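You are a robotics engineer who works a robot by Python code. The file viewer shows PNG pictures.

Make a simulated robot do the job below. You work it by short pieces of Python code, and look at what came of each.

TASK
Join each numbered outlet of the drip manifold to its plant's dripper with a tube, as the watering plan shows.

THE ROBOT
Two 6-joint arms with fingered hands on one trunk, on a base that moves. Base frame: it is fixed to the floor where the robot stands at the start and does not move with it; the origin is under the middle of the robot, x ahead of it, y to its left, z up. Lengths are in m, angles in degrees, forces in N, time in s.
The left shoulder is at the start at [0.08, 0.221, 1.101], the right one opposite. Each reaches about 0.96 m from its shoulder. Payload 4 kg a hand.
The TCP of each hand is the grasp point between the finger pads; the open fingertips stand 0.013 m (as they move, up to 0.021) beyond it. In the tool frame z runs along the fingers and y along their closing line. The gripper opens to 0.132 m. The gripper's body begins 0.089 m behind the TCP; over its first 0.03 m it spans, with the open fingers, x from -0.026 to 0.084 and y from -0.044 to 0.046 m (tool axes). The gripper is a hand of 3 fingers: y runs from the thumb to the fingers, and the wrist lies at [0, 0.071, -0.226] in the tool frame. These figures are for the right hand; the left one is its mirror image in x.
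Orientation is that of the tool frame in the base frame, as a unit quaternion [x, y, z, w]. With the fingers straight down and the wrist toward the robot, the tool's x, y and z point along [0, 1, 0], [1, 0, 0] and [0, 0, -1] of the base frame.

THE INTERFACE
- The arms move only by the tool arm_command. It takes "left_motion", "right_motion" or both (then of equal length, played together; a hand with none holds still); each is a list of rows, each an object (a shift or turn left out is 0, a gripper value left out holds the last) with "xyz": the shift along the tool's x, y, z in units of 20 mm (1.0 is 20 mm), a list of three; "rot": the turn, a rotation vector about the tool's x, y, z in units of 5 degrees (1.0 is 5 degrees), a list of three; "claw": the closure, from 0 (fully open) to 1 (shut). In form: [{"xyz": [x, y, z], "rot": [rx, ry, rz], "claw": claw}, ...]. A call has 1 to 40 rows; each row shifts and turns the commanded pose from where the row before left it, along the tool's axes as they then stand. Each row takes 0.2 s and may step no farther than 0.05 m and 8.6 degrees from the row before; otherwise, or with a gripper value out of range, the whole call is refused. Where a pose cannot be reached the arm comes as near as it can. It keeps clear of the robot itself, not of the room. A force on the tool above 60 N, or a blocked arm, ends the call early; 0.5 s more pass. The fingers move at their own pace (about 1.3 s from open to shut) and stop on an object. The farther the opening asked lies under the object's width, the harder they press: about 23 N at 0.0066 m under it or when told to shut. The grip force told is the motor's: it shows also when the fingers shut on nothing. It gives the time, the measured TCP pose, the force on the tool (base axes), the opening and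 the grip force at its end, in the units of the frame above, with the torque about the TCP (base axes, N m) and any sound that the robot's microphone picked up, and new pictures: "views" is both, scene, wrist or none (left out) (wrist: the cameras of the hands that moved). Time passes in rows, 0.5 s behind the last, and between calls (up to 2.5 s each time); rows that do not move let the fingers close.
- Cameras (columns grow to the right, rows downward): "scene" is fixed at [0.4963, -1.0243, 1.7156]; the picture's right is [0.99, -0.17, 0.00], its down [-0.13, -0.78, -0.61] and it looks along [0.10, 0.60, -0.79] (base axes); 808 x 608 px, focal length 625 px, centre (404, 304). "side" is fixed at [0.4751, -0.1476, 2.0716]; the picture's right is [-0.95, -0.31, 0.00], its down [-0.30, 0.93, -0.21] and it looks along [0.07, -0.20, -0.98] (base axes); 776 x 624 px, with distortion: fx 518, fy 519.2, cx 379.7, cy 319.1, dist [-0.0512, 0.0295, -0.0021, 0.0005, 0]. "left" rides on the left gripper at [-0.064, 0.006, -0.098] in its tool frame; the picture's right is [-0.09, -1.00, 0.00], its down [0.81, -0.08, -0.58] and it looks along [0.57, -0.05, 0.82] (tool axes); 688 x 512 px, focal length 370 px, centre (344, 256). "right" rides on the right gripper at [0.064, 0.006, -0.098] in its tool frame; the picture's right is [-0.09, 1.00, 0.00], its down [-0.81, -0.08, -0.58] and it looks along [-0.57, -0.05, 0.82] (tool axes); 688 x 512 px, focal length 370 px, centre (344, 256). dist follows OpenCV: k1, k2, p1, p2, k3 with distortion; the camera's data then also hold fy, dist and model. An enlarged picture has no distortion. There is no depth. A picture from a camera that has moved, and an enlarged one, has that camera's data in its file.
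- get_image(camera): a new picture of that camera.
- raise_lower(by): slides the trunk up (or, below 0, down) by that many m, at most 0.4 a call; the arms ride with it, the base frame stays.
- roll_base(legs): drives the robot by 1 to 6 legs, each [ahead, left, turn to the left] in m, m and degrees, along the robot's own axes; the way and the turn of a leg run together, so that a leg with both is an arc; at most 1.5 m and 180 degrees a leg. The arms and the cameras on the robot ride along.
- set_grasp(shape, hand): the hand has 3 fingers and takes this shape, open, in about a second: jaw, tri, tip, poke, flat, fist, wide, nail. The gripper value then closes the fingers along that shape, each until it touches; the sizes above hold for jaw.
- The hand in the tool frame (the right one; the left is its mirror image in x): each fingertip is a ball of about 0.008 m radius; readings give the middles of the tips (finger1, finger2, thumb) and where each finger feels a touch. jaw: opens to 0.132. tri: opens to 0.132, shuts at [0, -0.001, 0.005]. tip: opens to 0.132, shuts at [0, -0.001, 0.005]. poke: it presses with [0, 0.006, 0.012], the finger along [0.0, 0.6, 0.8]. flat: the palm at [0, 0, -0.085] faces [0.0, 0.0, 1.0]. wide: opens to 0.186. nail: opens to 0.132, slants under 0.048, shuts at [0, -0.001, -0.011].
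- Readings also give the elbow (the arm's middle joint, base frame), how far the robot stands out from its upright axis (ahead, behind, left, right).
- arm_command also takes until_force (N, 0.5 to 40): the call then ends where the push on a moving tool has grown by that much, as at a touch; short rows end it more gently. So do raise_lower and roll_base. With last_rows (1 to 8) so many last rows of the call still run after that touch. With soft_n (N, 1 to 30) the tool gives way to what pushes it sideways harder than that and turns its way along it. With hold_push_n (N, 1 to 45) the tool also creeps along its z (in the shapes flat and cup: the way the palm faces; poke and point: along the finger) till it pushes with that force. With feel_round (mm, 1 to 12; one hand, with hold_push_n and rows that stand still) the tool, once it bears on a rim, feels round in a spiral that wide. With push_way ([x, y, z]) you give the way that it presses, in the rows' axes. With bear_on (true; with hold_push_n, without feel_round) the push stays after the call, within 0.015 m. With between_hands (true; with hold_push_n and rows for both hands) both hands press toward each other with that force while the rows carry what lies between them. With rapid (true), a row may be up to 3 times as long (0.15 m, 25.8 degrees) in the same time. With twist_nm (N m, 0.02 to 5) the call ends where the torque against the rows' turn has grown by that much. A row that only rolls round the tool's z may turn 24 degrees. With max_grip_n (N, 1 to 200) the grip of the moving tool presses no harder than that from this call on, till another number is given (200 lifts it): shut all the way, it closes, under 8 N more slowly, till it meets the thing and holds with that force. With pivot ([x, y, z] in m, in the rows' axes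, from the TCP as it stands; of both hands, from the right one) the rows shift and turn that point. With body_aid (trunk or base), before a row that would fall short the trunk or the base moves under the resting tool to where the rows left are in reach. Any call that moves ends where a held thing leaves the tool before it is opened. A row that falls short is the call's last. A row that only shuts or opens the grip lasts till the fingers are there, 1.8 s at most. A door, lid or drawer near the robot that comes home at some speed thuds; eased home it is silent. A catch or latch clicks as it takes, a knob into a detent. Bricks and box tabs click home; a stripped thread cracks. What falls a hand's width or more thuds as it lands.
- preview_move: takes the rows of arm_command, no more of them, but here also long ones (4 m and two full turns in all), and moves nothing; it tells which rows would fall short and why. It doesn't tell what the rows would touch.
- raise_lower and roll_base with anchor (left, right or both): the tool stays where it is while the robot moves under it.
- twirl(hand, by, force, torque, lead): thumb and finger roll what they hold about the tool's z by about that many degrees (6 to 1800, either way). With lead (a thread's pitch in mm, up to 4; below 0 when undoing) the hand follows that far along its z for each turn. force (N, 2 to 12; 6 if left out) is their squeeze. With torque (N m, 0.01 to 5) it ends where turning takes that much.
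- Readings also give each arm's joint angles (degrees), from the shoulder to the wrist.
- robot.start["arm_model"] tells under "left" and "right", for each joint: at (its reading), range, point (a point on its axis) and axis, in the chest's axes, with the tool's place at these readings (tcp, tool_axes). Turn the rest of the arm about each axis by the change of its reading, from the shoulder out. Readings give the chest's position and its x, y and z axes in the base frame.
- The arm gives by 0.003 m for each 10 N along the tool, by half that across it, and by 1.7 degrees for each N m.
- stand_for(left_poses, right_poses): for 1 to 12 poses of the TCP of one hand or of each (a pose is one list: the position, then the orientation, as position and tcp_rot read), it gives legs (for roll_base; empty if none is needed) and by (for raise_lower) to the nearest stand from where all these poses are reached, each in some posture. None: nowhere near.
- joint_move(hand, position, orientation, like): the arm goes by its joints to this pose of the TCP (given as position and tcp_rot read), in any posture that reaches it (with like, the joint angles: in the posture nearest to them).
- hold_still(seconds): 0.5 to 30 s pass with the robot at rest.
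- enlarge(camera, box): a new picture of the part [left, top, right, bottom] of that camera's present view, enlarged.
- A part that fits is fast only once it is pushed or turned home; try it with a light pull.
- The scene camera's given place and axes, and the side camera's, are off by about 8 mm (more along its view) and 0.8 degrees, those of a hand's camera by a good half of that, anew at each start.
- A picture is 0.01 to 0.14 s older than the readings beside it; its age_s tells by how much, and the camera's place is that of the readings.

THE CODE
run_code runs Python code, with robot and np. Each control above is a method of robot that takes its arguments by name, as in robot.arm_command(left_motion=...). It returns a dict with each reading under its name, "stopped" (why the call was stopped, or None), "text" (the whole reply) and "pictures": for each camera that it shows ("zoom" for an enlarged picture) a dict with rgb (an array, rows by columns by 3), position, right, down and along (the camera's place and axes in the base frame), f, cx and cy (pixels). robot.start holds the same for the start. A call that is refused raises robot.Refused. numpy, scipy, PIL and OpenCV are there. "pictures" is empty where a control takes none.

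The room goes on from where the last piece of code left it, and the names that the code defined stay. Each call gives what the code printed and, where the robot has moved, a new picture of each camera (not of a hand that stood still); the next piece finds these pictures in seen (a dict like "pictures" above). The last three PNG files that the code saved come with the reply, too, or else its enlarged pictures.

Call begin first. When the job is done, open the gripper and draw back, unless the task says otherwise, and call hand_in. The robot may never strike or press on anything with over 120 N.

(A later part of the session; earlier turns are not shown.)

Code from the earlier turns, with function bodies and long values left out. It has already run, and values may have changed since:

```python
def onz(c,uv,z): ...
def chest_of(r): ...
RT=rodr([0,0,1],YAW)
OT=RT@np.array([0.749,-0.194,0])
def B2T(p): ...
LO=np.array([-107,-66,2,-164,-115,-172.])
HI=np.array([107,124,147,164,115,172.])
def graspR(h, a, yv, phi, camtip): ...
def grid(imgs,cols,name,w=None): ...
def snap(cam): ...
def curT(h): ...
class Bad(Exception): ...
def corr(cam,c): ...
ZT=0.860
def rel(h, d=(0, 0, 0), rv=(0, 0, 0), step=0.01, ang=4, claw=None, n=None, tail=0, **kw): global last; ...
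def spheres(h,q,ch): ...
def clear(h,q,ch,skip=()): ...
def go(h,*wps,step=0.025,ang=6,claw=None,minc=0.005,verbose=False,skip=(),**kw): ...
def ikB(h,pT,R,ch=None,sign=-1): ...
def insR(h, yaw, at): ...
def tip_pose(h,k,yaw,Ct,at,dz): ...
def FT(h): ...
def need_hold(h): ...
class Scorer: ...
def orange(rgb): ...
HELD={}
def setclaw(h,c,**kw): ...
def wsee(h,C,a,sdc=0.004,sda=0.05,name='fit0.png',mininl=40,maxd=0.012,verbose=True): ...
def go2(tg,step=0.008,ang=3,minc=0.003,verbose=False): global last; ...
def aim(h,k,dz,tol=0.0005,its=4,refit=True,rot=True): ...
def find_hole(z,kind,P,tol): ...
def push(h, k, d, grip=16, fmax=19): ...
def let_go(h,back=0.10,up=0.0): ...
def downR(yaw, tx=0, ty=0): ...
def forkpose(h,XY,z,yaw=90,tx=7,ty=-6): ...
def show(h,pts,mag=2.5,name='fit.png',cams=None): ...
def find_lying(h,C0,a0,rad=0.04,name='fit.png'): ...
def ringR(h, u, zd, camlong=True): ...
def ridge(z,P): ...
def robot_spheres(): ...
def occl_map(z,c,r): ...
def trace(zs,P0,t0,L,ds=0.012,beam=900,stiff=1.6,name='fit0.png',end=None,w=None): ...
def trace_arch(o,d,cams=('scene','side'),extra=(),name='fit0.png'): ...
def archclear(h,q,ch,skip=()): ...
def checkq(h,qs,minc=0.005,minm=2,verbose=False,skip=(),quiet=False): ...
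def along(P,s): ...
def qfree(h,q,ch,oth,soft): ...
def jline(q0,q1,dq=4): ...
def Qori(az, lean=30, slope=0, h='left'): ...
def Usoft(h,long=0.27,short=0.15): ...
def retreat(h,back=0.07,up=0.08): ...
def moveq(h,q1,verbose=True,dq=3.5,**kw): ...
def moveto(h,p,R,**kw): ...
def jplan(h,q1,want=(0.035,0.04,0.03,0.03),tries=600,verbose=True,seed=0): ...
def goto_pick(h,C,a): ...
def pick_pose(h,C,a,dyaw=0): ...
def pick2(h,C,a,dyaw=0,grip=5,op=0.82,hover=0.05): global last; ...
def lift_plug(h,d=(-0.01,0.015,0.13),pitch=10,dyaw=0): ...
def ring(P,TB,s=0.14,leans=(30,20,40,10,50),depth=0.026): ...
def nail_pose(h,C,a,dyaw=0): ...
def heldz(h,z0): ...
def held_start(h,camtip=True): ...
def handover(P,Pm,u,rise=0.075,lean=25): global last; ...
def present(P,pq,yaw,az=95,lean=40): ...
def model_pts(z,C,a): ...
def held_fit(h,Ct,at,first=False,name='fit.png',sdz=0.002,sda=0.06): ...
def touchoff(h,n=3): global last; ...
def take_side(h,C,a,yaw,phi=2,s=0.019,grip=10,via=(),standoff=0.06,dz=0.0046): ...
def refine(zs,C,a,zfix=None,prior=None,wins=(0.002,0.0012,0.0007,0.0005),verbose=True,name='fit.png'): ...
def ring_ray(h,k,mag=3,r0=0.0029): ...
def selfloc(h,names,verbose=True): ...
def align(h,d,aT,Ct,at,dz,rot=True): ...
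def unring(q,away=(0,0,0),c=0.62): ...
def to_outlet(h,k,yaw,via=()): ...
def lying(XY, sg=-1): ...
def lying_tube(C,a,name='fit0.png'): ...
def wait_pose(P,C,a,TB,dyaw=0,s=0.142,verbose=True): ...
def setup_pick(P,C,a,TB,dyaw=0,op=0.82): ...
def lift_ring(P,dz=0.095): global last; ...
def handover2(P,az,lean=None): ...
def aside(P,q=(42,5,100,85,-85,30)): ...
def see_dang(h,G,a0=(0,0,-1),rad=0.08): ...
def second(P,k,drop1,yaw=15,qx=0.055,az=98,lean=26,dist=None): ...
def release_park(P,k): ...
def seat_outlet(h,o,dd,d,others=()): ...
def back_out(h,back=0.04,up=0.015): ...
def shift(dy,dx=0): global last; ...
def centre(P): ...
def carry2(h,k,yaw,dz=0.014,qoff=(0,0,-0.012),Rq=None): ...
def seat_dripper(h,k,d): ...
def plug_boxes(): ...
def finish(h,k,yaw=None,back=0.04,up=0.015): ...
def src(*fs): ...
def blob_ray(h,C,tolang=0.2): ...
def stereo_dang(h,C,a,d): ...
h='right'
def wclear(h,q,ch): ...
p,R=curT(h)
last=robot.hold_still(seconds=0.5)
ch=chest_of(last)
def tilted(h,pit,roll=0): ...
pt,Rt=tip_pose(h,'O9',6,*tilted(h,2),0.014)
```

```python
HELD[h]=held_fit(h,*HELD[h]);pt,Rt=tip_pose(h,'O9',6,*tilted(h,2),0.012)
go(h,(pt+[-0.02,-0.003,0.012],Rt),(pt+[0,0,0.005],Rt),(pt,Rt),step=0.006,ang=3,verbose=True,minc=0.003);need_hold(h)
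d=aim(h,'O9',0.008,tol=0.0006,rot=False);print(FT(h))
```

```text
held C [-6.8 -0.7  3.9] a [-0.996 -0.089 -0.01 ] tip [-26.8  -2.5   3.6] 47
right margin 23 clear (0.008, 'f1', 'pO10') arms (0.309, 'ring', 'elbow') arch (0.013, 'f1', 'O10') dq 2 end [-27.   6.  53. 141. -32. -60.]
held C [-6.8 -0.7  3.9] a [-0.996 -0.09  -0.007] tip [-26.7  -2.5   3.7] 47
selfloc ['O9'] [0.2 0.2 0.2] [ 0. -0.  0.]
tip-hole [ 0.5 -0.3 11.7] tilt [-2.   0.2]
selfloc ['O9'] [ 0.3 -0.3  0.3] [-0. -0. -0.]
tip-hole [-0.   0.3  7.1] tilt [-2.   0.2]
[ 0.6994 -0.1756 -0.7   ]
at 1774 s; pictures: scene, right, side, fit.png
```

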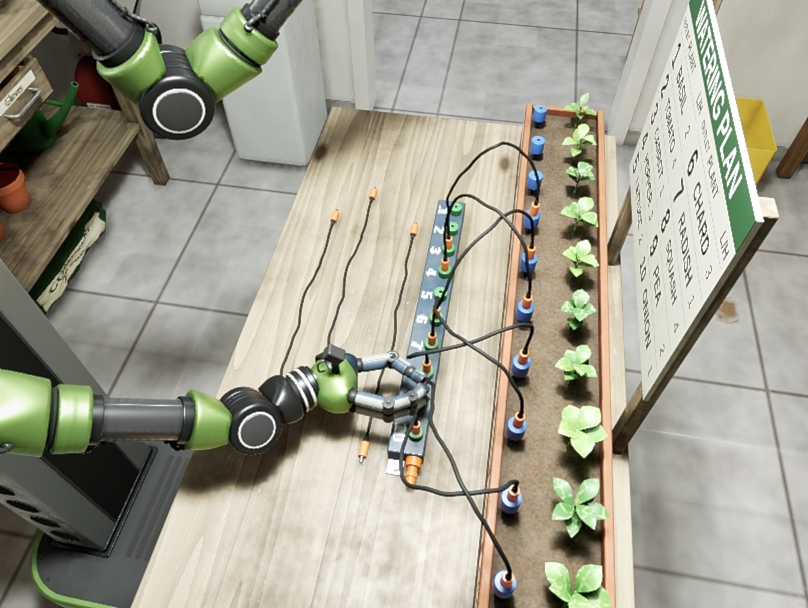

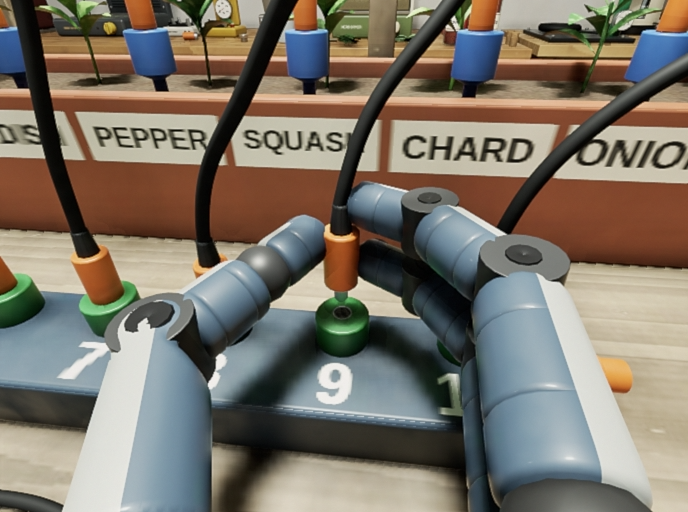

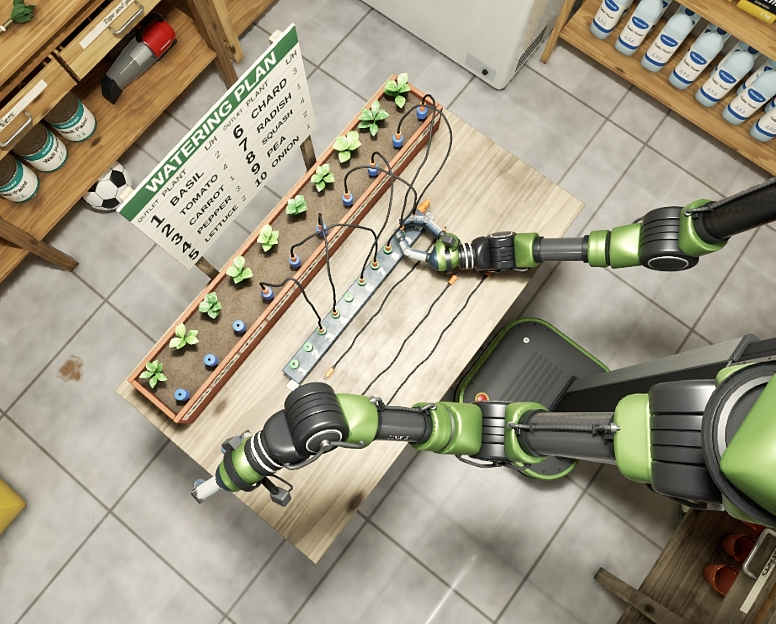

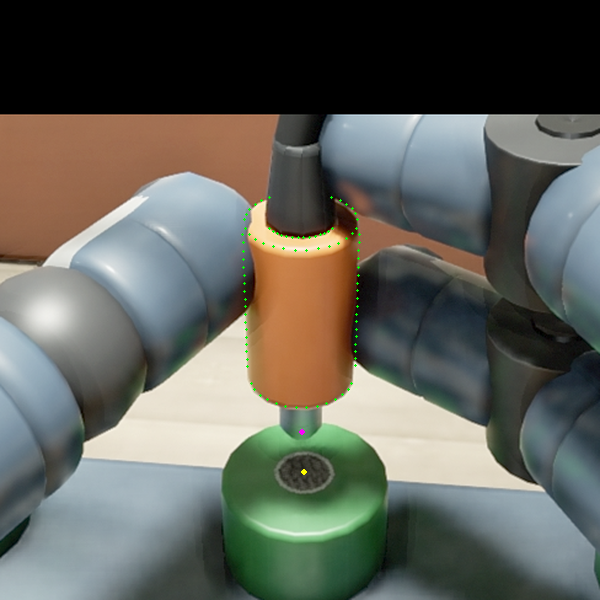

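```python
seat_outlet(h,'O9','D10',d,others=[('O10','D9'),('O8','D7')])
```

```text
depth,Fz,Fxy [(0.3, -0.5, 1.3), (0.1, 0.8, 1.1), (0.5, 2.2, 1.1), (2.2, 3.9, 0.6), (3.4, 4.1, 1.4), (3.6, 6.6, 1.2), (3.7, 7.8, 0.7), (5.2, 9.1, 0.7), (5.9, 11.0, 1.5), (8.7, 9.2, 0.8)] snap
pressed 10.8 left [1.8 0.2 1.5] None
touch after opening None
heard None None
O9 shoulder gap mm 0.1 tilt [-0.6  0.4] [50, 65]
right margin 22 clear (0.0321, 'f0', 'manif') arms (0.253, 'ring', 'elbow') arch (0.046, 'f0', 'O10') dq 5 end [-36. -16.  92. 125. -13. -38.]
trace score 2.63
trace score 2.79
trace score 2.78
[[-0.003 -0.171  0.933]
 [ 0.006 -0.193  0.974]
 [ 0.018 -0.225  1.007]
 [ 0.026 -0.264  1.034]
 [ 0.034 -0.301  1.064]
 [ 0.052 -0.337  1.089]
 [ 0.075 -0.377  1.099]
 [ 0.104 -0.405  1.076]
 [ 0.123 -0.415  1.034]]
at 1793 s; pictures: scene, right, side, fit.png, fit0.png
```

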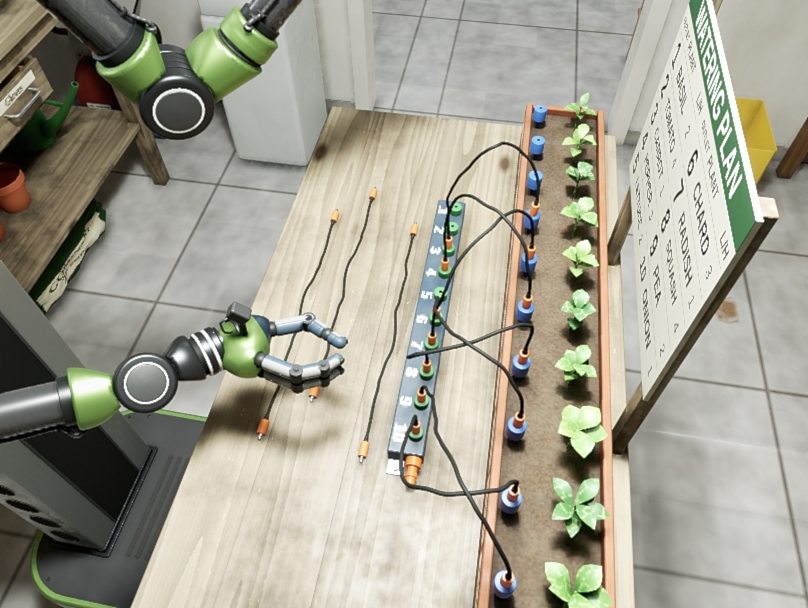

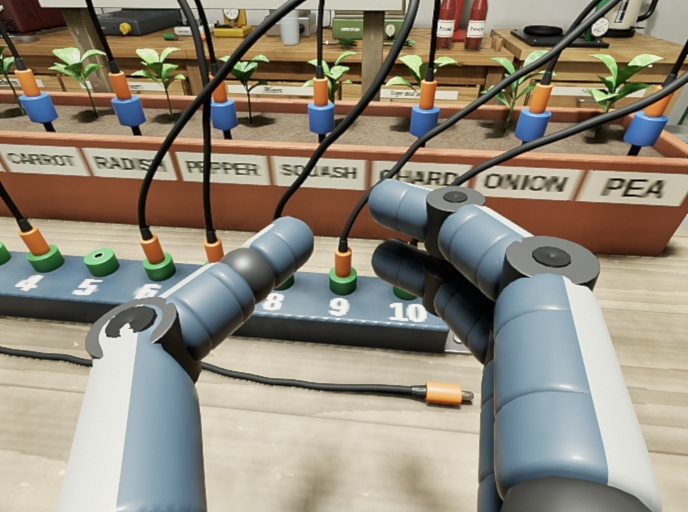

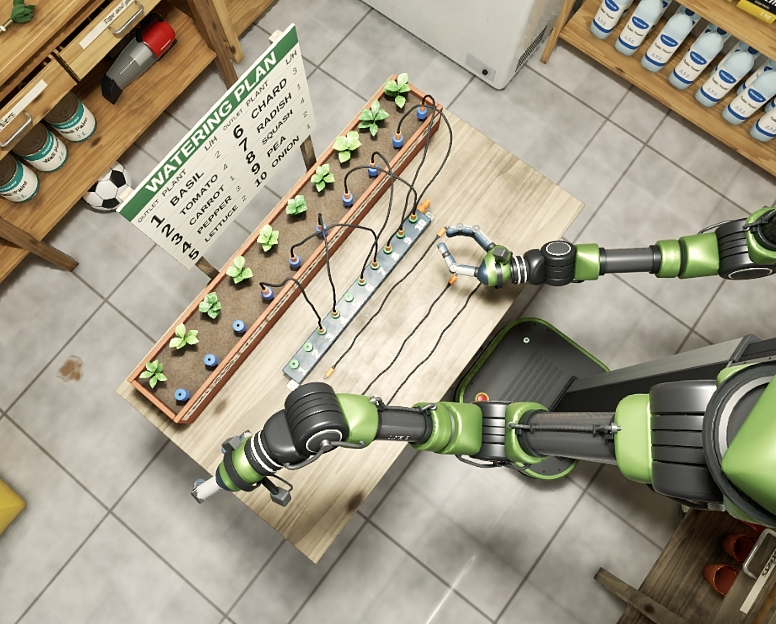

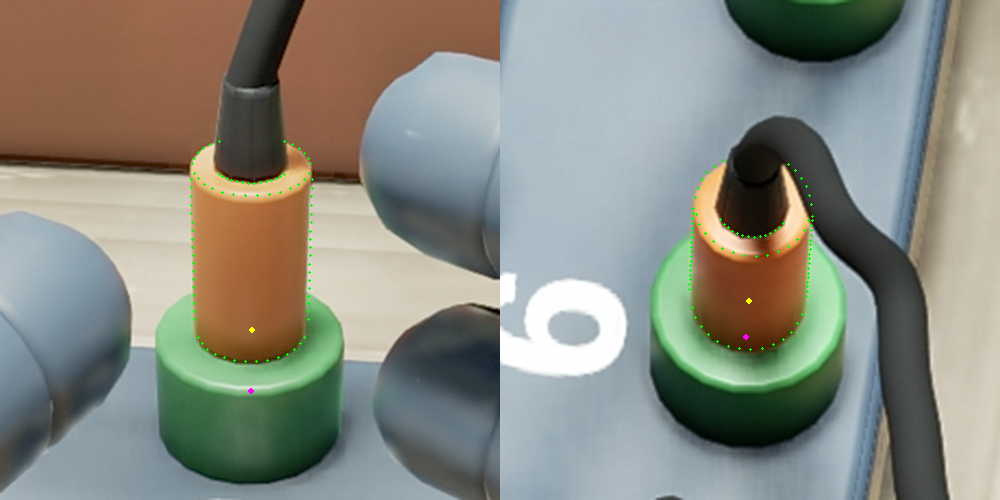

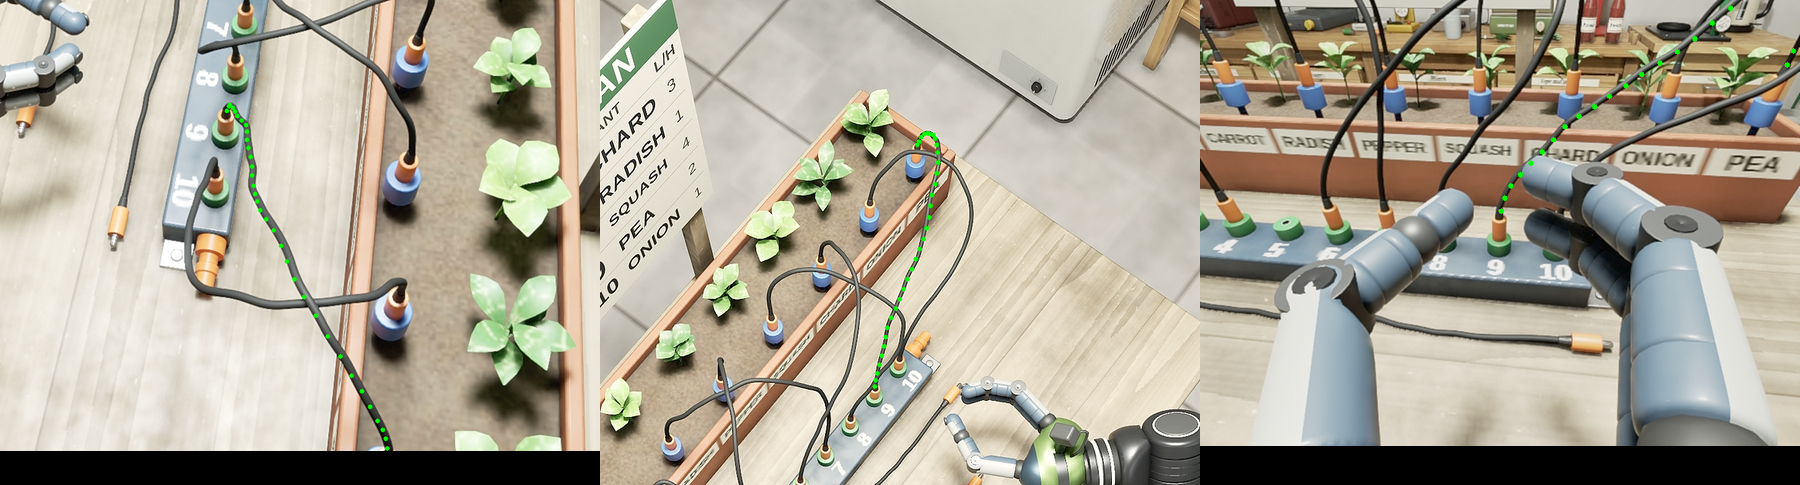

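```python
print([k for k in last.keys()]);print(last['text'][-900:])
zs=corr('scene',snap('scene'));zd=corr('side',snap('side'))
for z,uvs in ((zs,[(163,183),(42,392),(232,158),(322,168),(365,108)]),(zd,[(597,572),(683,510)])):
    for uv in uvs: print(uv,np.round(B2T(onz(z,np.array(uv,float),0.0)),3))
print('base',np.round(B2T(np.r_[last['robot x, y, heading'][:2],0]),3))
a1=robot.enlarge(camera='scene',box=[0,0,400,440])['pictures']['zoom']['rgb'];a2=robot.enlarge(camera='side',box=[430,300,776,624])['pictures']['zoom']['rgb'];grid([a1,a2],2,'fit.png',w=700)
```

```text
['stopped', 'text', 'time', 'left_position', 'left_tcp_rot', 'left_force', 'left_mean force', 'left_wrist_torque', 'left_finger_gap', 'left_finger_force', 'left_shape', 'left_fingertips', 'left_joint angles', 'left_elbow', 'right_position', 'right_tcp_rot', 'right_force', 'right_mean force', 'right_wrist_torque', 'right_finger_gap', 'right_finger_force', 'right_shape', 'right_fingertips', 'right_joint angles', 'right_elbow', 'trunk travel left (down, up)', 'robot x, y, heading', 'stands out', 'chest position', 'chest axes', 'pictures']
.0326, 0.005], [0.0125, 0.0328, 0.0052], [-0.0003, -0.0339, 0.0037]]
left_joint angles: [35.1, 17.9, 0.0, 112.3, -39.6, -65.1, -130.3]
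left_elbow: [0.287, -0.2042, 1.1806]
right_position: [0.4685, -0.566, 1.0159]
right_tcp_rot: [0.728, -0.053, 0.674, 0.109]
right_force: [-0.5, 0.8, 0.3]
right_mean force: [0.02, -0.07, 0.02]
right_wrist_torque: [0.0, -0.02, 0.0]
right_finger_gap: 0.0209
right_finger_force: 0.1
right_shape: jaw
right_fingertips: [[0.0118, 0.0177, 0.0049], [-0.0119, 0.0179, 0.0048], [0.0007, -0.0181, 0.0037]]
right_joint angles: [-36.6, -16.2, 0.0, 92.1, 127.5, -13.0, -40.7]
right_elbow: [-0.0796, -0.6761, 1.1551]
trunk travel left (down, up): [-0.781, 0.059]
robot x, y, heading: [-0.0114, -0.4228, -20.3]
stands out: [0.551, 0.29, 0.685, 0.335]
chest position: [-0.0089, -0.4214, 1.5279]
chest axes: [[0.9386, -0.345, -0.0016], [0.345, 0.9386, -0.0009], [0.0018, 0.0003, 1.0]]
(163, 183) [-1.241  1.093  0.   ]
(42, 392) [-1.228  0.132  0.   ]
(232, 158) [-1.02   1.286  0.   ]
(322, 168) [-0.635  1.289 -0.   ]
(365, 108) [-0.547  1.712  0.   ]
(597, 572) [-1.222  0.141  0.   ]
(683, 510) [-1.363 -0.25   0.   ]
base [-0.618 -0.208  0.   ]
at 1793 s; pictures: fit.png
```

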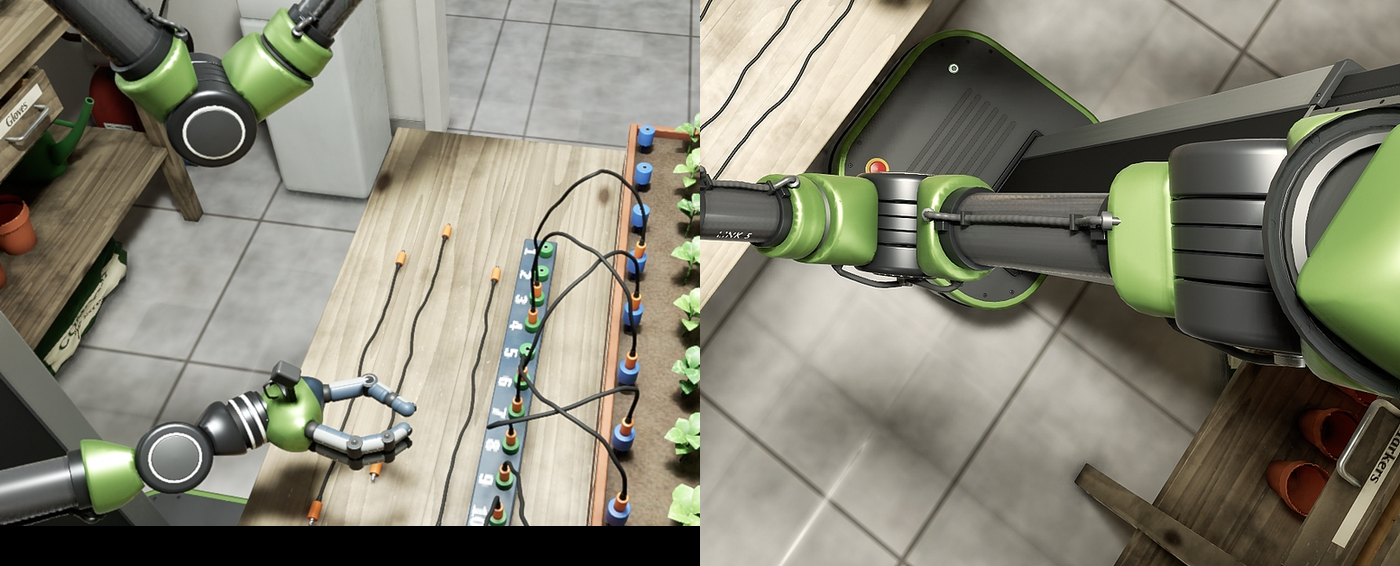

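```python
PARK_R=np.array([-35,5,122,40,-65,130.]);PARK=PARK_R
moveq('right',PARK_R)
moveq('left',(20,5,122,20,-65,130))
last=robot.raise_lower(by=-0.08);last=robot.hold_still(seconds=0.5)
shift(0.305);print(curT('left')[0],curT('right')[0])
```

```text
right vias 0 rows 52 end [-35.   5. 122.  40. -65. 130.] [[-0.12, -0.18, 1.02], [-0.11, -0.09, 1.11], [-0.13, -0.03, 1.15], [-0.15, -0.02, 1.17], [-0.16, -0.06, 1.19]]
left vias 0 rows 75 end [ 20.   5. 122.  20. -65. 130.] [[-0.08, 0.42, 1.23], [0.02, 0.34, 1.29], [0.02, 0.33, 1.34], [-0.01, 0.32, 1.28], [-0.02, 0.2, 1.18], [-0.03, 0.18, 1.17]]
None None chest [-0.612  0.104  1.449] [0.0915, -0.1358, -20.1]
[-0.0199  0.4887  1.0942] [-0.1527  0.2449  1.106 ]
at 1826 s; pictures: scene, right, left, side
```

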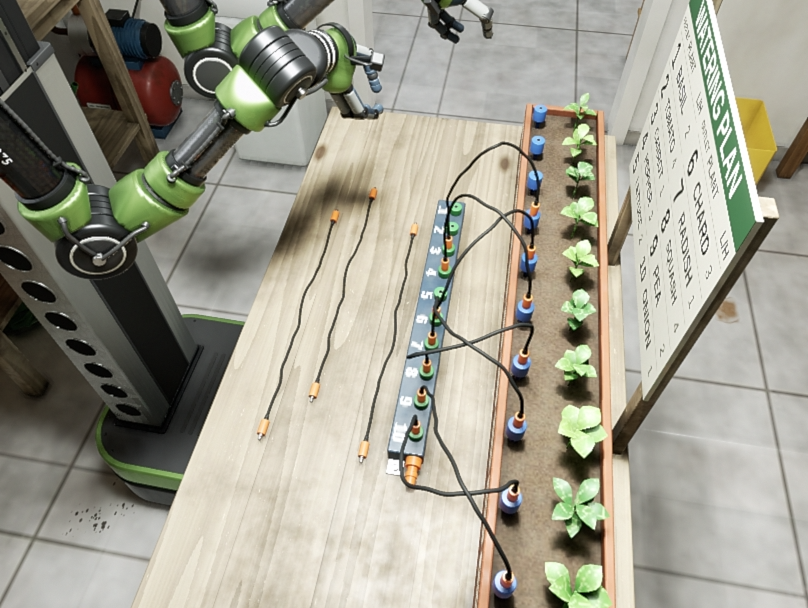

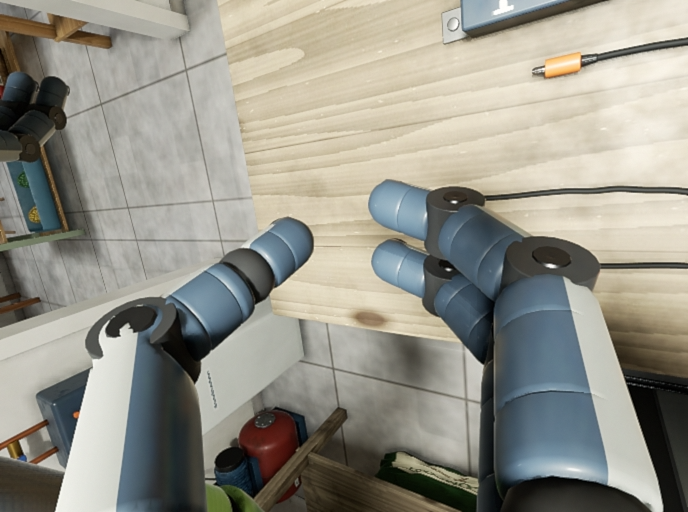

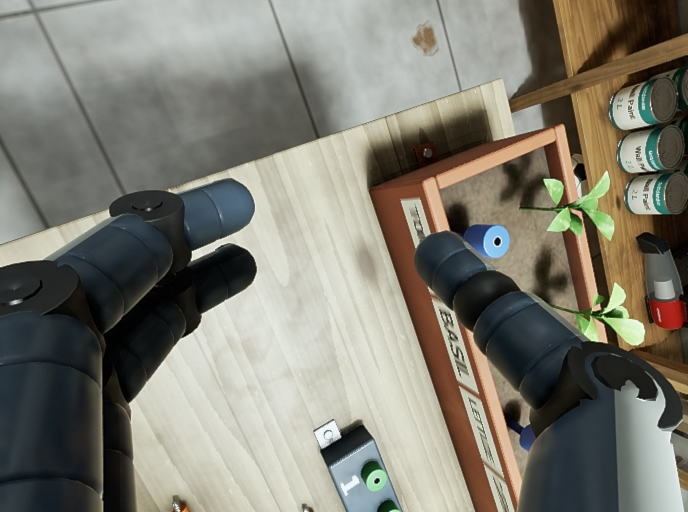

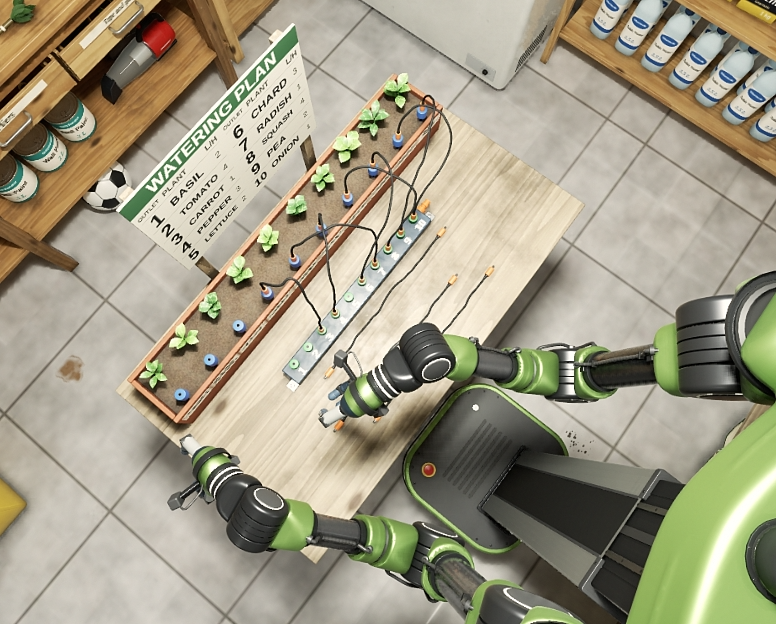

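```python
PARK=np.array([30,10,118,-40,-65,-130.]);moveq('right',PARK)
h='left';setclaw(h,0.45,max_grip_n=200)
C1,a1=lying((-0.07,0.19),1);T1=lying_tube(C1,a1);print(np.round(B2T(C1),4),np.round(RT.T@a1,3),np.round(T1[::4],3).tolist())
ch=chest_of(last);XY=(B2T(C1)-0.028*(RT.T@a1))[:2]
for yaw in (-90,90):
  for ty in (0,-6):
    for xy in (XY,(-0.16,0.43)):
        pf,Rf=forkpose(h,xy,ZT+0.008,yaw,7,ty);q=ikB(h,pf,Rf)
        print(yaw,ty,np.round(Rf[:,2],2),None if q is None else (np.round(q),clear(h,q,ch),archclear(h,q,ch)))
```

```text
right vias 1 rows 75 end [  30.   10.  118.  -40.  -65. -130.] [[-0.14, 0.23, 1.11], [-0.0, 0.03, 1.17], [0.01, -0.12, 1.21], [0.01, -0.25, 1.17], [-0.08, -0.46, 1.12], [-0.1, -0.48, 1.12]]
trace score 1.75
[-0.0754  0.1927  0.8665] [-0.002  1.     0.002] [[-0.076, 0.172, 0.865], [-0.076, 0.124, 0.865], [-0.072, 0.076, 0.862], [-0.073, 0.028, 0.861], [-0.071, -0.019, 0.863], [-0.067, -0.067, 0.862], [-0.075, -0.114, 0.861]]
-90 0 [-0.    0.12 -0.99] (array([ -24.,   19.,   75.,  -45., -110.,  -76.]), (0.0004, 'f0', 'table'), (0.029, 'wrist', 'O3'))
-90 0 [-0.    0.12 -0.99] (array([   9.,   -1.,  100.,  -46.,  -90., -103.]), (0.0004, 'f0', 'table'), (0.228, 'wrist', 'O3'))
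-90 -6 [ 0.1   0.12 -0.99] (array([ -25.,   16.,   80.,  -47., -108.,  -72.]), (-0.0008, 'f0', 'table'), (0.051, 'wrist', 'O3'))
-90 -6 [ 0.1   0.12 -0.99] (array([ 10.,  -4., 104., -46., -86., -99.]), (-0.0007, 'f0', 'table'), (0.241, 'wrist', 'O3'))
90 0 [-0.   -0.12 -0.99] (array([-12.,  13.,  83.,  46., -86., 103.]), (0.0004, 'f0', 'table'), (-0.009, 'cam', 'O3'))
90 0 [-0.   -0.12 -0.99] (array([  25.,    4.,   95.,   47., -114.,   80.]), (0.0003, 'f0', 'table'), (0.235, 't2', 'O3'))
90 -6 [ 0.1  -0.12 -0.99] (array([-12.,  10.,  88.,  45., -82., 100.]), (-0.0008, 'f0', 'table'), (-0.007, 'cam', 'O3'))
90 -6 [ 0.1  -0.12 -0.99] (array([  26.,    1.,   99.,   48., -111.,   75.]), (-0.0009, 'f0', 'table'), (0.239, 't2', 'O3'))
at 1844 s; pictures: scene, right, left, side, fit0.png
```

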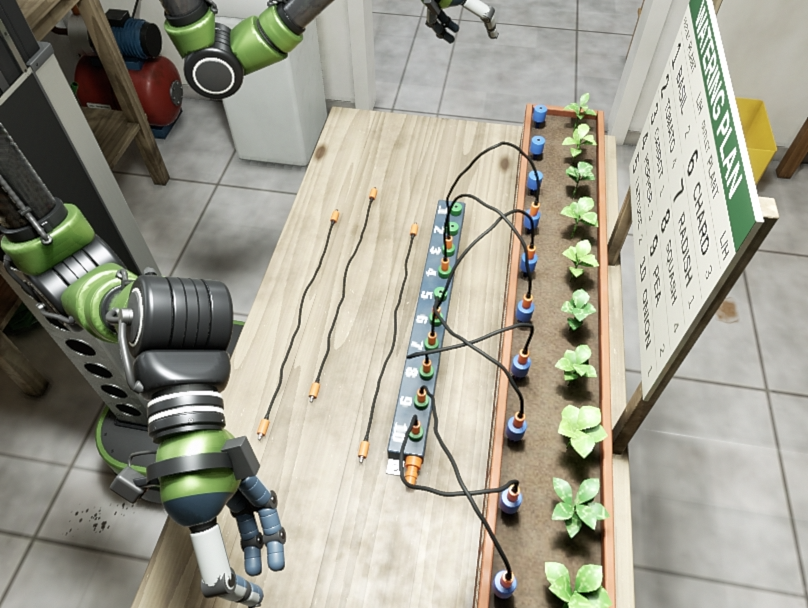

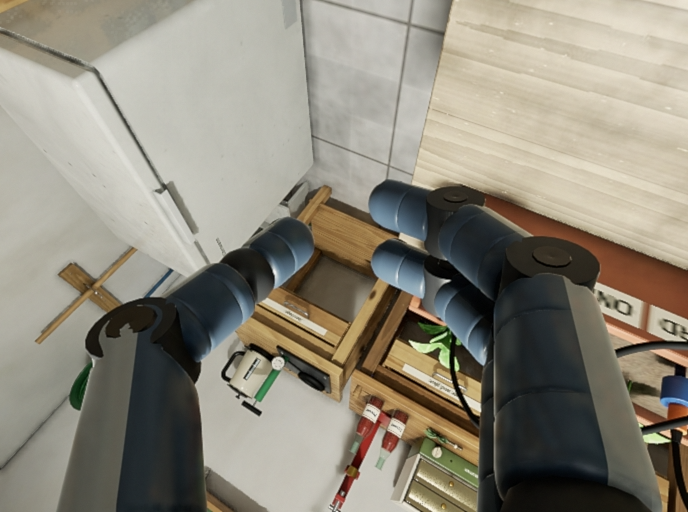

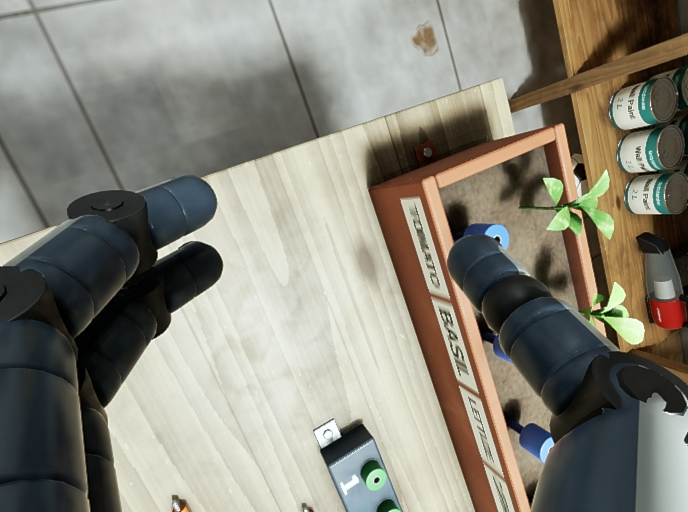

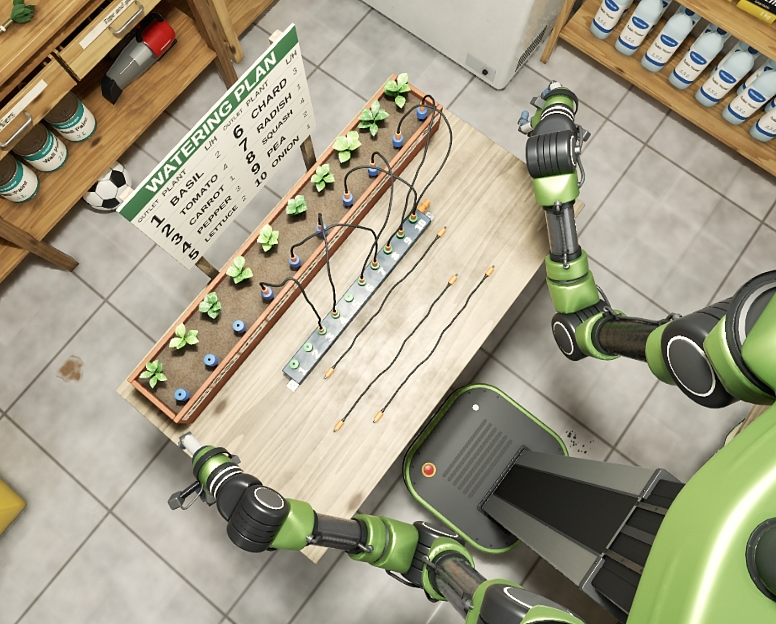

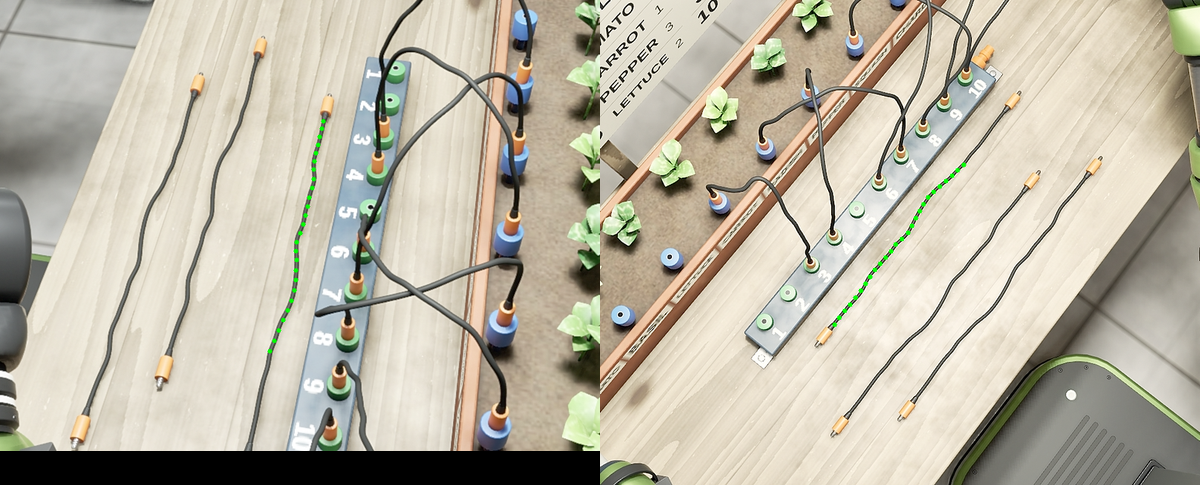

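```python
pf,Rf=forkpose(h,XY,ZT+0.008,-90,7,-6)
moveto(h,pf+[-0.02,0.03,0.08],Rf)
go(h,(pf+[0,0,0.04],Rf),step=0.012,verbose=True)
C1,a1=find_lying(h,C1,a1,rad=0.02);XY=(B2T(C1)-0.029*(RT.T@a1))[:2];pf,Rf=forkpose(h,XY,ZT+0.008,-90,7,-6)
go(h,(pf+[0,0,0.014],Rf),step=0.008,verbose=True)
p,R=curT(h);print('tips',np.round([p+R@t for t in last[h+'_fingertips']],4),XY)
```

```text
Traceback (most recent call last):
  File "code200", line 2, in <module>
    moveto(h,pf+[-0.02,0.03,0.08],Rf)
    ~~~~~~^^^^^^^^^^^^^^^^^^^^^^^^^^^
  File "code111", line 11, in moveto
    if q1 is None or margin(q1)<2: raise Bad('no ik %s'%(None if q1 is None else np.round(q1)))
                                   ^^^^^^^^^^^^^^^^^^^^^^^^^^^^^^^^^^^^^^^^^^^^^^^^^^^^^^^^^^^^
Bad: no ik [ -23.   12.   98.  -52. -116.  -86.]
at 1844 s; pictures: none, as the robot has not moved
```

```python
pf,Rf=forkpose(h,XY,ZT+0.008,-90,7,-6);p2,R2=forkpose(h,XY,ZT+0.008,-90,7,-16);p3,R3=forkpose(h,XY,ZT+0.008,-90,7,-10)
moveto(h,p2+[-0.02,0.03,0.08],R2)
go(h,(p3+[0,0,0.035],R3),step=0.012,verbose=True)
C1,a1=find_lying(h,C1,a1,rad=0.02);XY=(B2T(C1)-0.029*(RT.T@a1))[:2];pf,Rf=forkpose(h,XY,ZT+0.008,-90,7,-6)
go(h,(pf+[0,0,0.014],Rf),step=0.008,verbose=True)
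p,R=curT(h);print('tips',np.round([p+R@t for t in last[h+'_fingertips']],4),XY)
```

```text
left vias 0 rows 60 end [ -25.    7.  104.  -53. -111.  -78.] [[-0.02, 0.49, 1.09], [0.01, 0.48, 1.1], [0.04, 0.38, 1.08], [0.0, 0.28, 1.01], [-0.1, 0.24, 0.96]]
left margin 4 clear (0.0159, 'f0', 'manif') arms (0.28, 'fore1', 'elbow') arch (0.051, 'f2', 'O3') dq 3 end [ -26.   13.   88.  -49. -110.  -74.]
refined C [-0.0753  0.1923  0.8665] a [0. 1. 0.] inl [54]
left margin 5 clear (0.0125, 'f0', 'manif') arms (0.28, 'fore1', 'elbow') arch (0.049, 'f2', 'O3') dq 3 end [ -25.   16.   82.  -47. -110.  -74.]
tips [[-0.0892  0.1632  0.8813]
 [-0.0645  0.1645  0.8852]
 [-0.0785  0.2514  0.8951]] [-0.0754  0.1633]
at 1859 s; pictures: scene, left, side, fit.png
```

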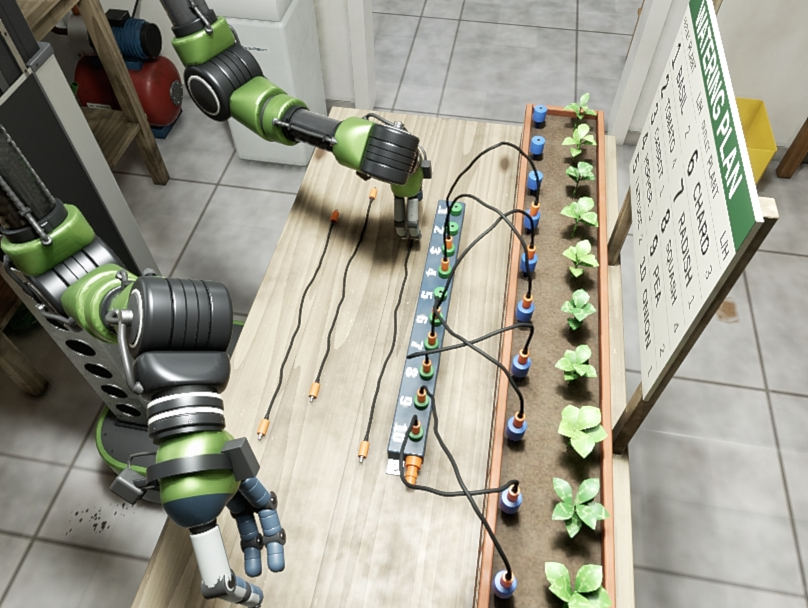

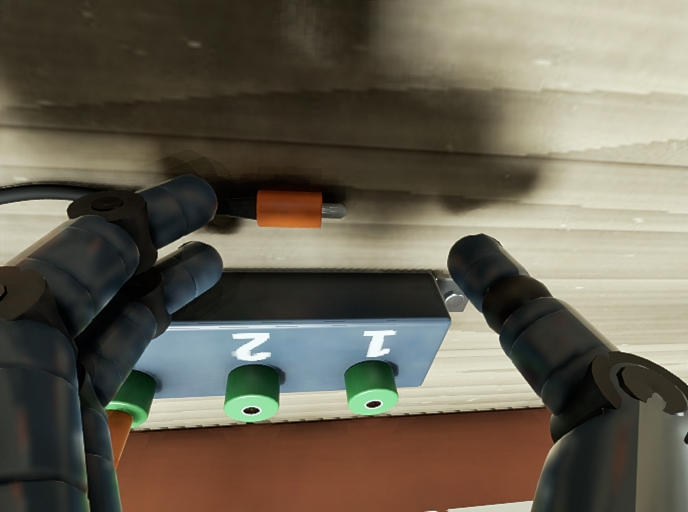

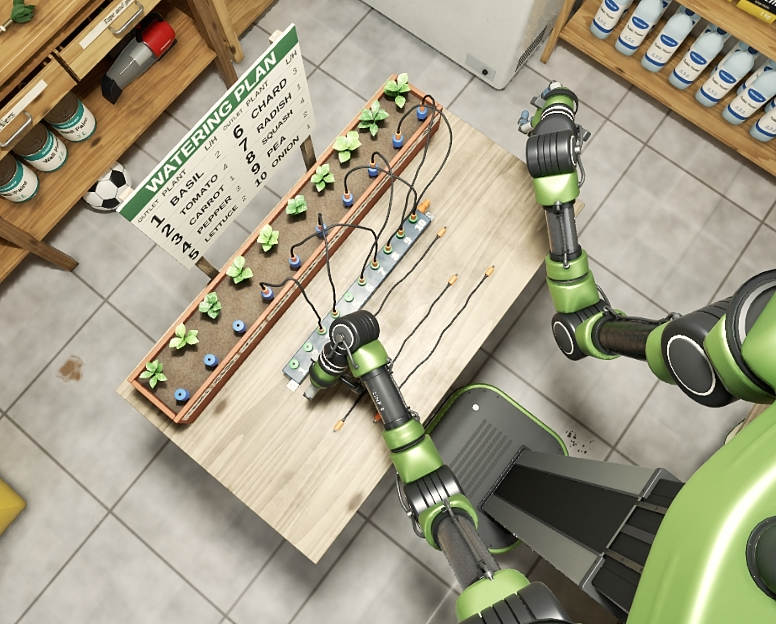

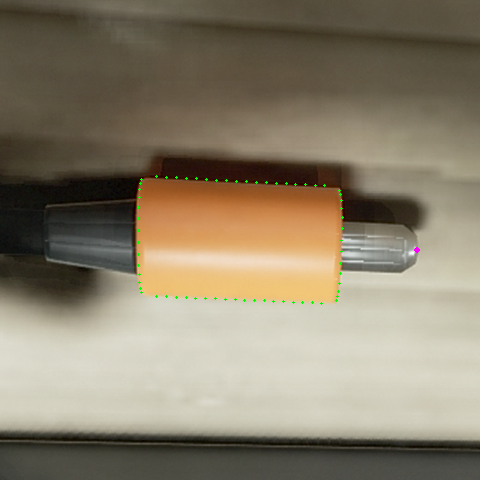

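```python
rel(h,[0.001,0,0],[0,3.5,0],step=0.003,tail=1)
p,R=curT(h);tp=np.array([p+R@t for t in last[h+'_fingertips']]);print('tips',np.round(tp,4));m=tp[:2].mean(0)
rel(h,[XY[0]-m[0],0,-0.006],step=0.003)
rel(h,[0,0,-0.012],step=0.001,until_force=2.5)
p,R=curT(h);tp=np.array([p+R@t for t in last[h+'_fingertips']]);print('tips',np.round(tp,4),last.get(h+'_touch'))
if tp[:2,2].min()>0.8705: raise Bad('high')
rel(h,[0,0,0.0018],step=0.002);p,R=curT(h);off=p[:2]-tp[:2,:2].mean(0)
W=[(-0.079,0.19),(-0.098,0.23),(-0.122,0.27)]
go(h,*[(np.r_[np.array(w)+off,p[2]],R) for w in W],step=0.008,minc=-0.003,verbose=True);print(FT(h))
```

```text
tips [[-0.088   0.1639  0.8814]
 [-0.0632  0.1652  0.8837]
 [-0.0766  0.2521  0.8948]]
stopped: stopped in row 11 (left hand): the force on the tool changed by as much as was asked; the commanded pose now lies on the row's line, as far along as the tool got
tips [[-0.0853  0.1643  0.8714]
 [-0.0608  0.1646  0.8724]
 [-0.0743  0.2515  0.8832]] None
Traceback (most recent call last):
  File "code202", line 6, in <module>
    if tp[:2,2].min()>0.8705: raise Bad('high')
                              ^^^^^^^^^^^^^^^^^
Bad: high
at 1863 s; pictures: scene, left, side
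```

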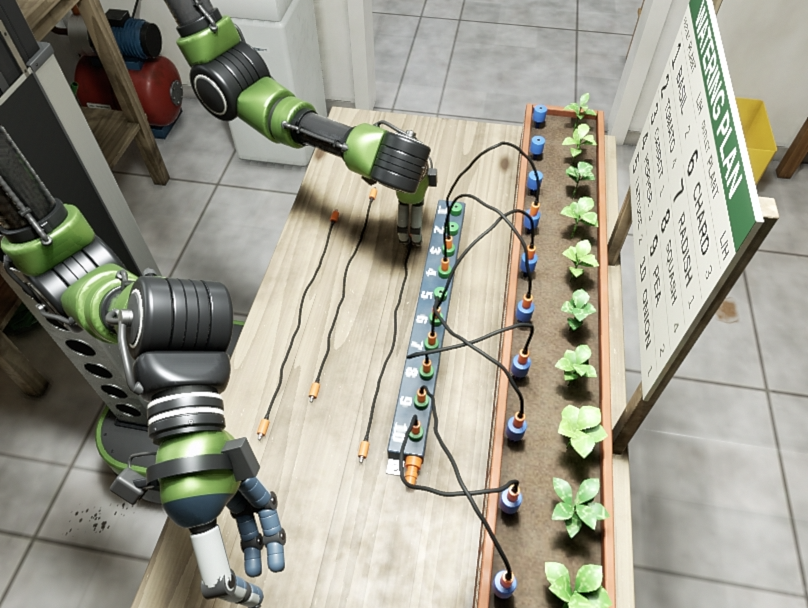

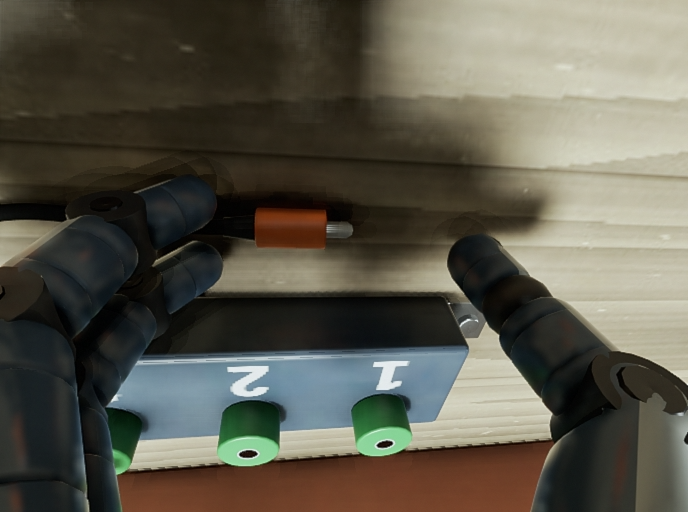

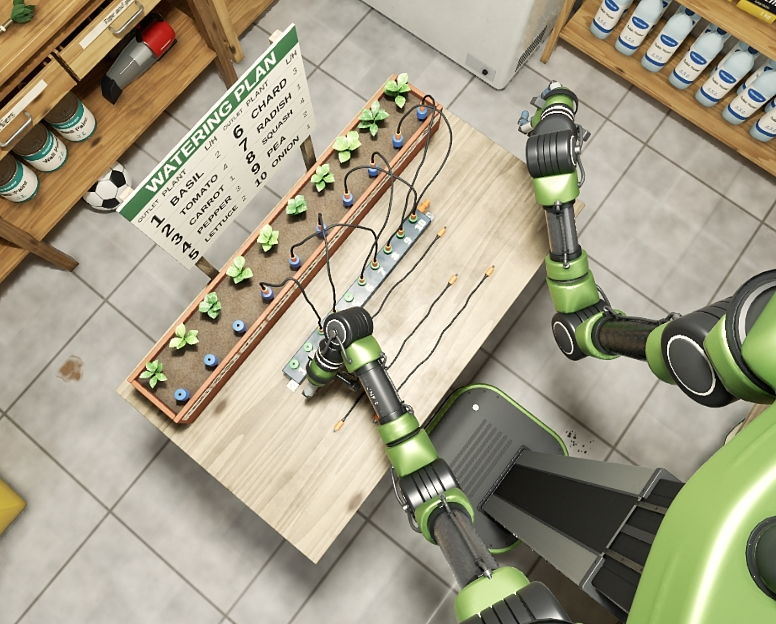

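```python
last=robot.hold_still(seconds=0.6);print(FT(h),last.get(h+'_touch'))
def tipsT(h):
    p,R=curT(h);return np.array([p+R@t for t in last[h+'_fingertips']])
print(np.round(tipsT(h),4))
rel(h,[-0.0015,0,0],step=0.002)
rel(h,[0,0,-0.005],step=0.001,until_force=3.5);print(np.round(tipsT(h),4),last.get(h+'_touch'),FT(h))
```

```text
[-0.2555  0.1213 -0.4   ] None
[[-0.0856  0.1643  0.8716]
 [-0.0611  0.1645  0.8725]
 [-0.0745  0.2515  0.8835]]
stopped: stopped in row 6 (left hand): the force on the tool changed by as much as was asked; the commanded pose now lies on the row's line, as far along as the tool got
[[-0.0882  0.1631  0.869 ]
 [-0.0633  0.1649  0.8708]
 [-0.0768  0.2518  0.8816]] None [-0.982   0.0749 -0.2   ]
at 1866 s; pictures: scene, side
```

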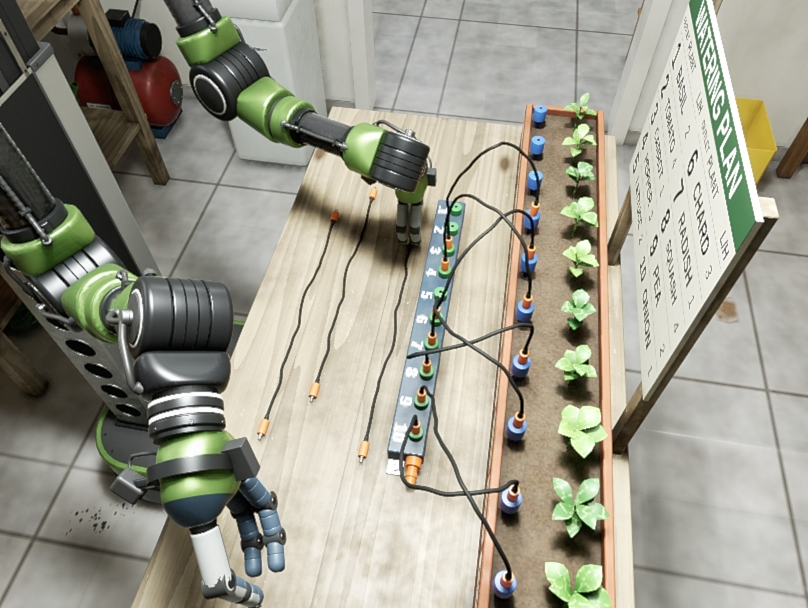

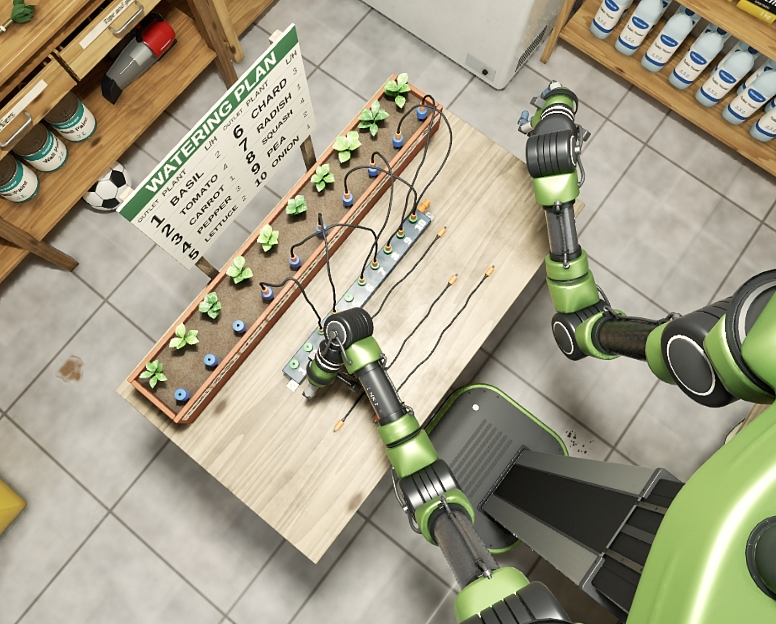

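```python
p,R=curT(h);off=p[:2]-tipsT(h)[:2,:2].mean(0);zd_=p[2]+0.0005
W=[(-0.079,0.19),(-0.098,0.23),(-0.122,0.27)]
go(h,*[(np.r_[np.array(w)+off,zd_],R) for w in W],step=0.008,minc=-0.003,verbose=True);print(FT(h))
```

```text
left margin 5 clear (0.0017, 'f0', 'table') arms (0.287, 'elbow', 'elbow') arch (0.038, 'wrist', 'O3') dq 1 end [ -13.    5.   94.  -48. -105.  -85.]
[-0.5588 -0.5174  0.4   ]
at 1870 s; pictures: scene, left, side
```

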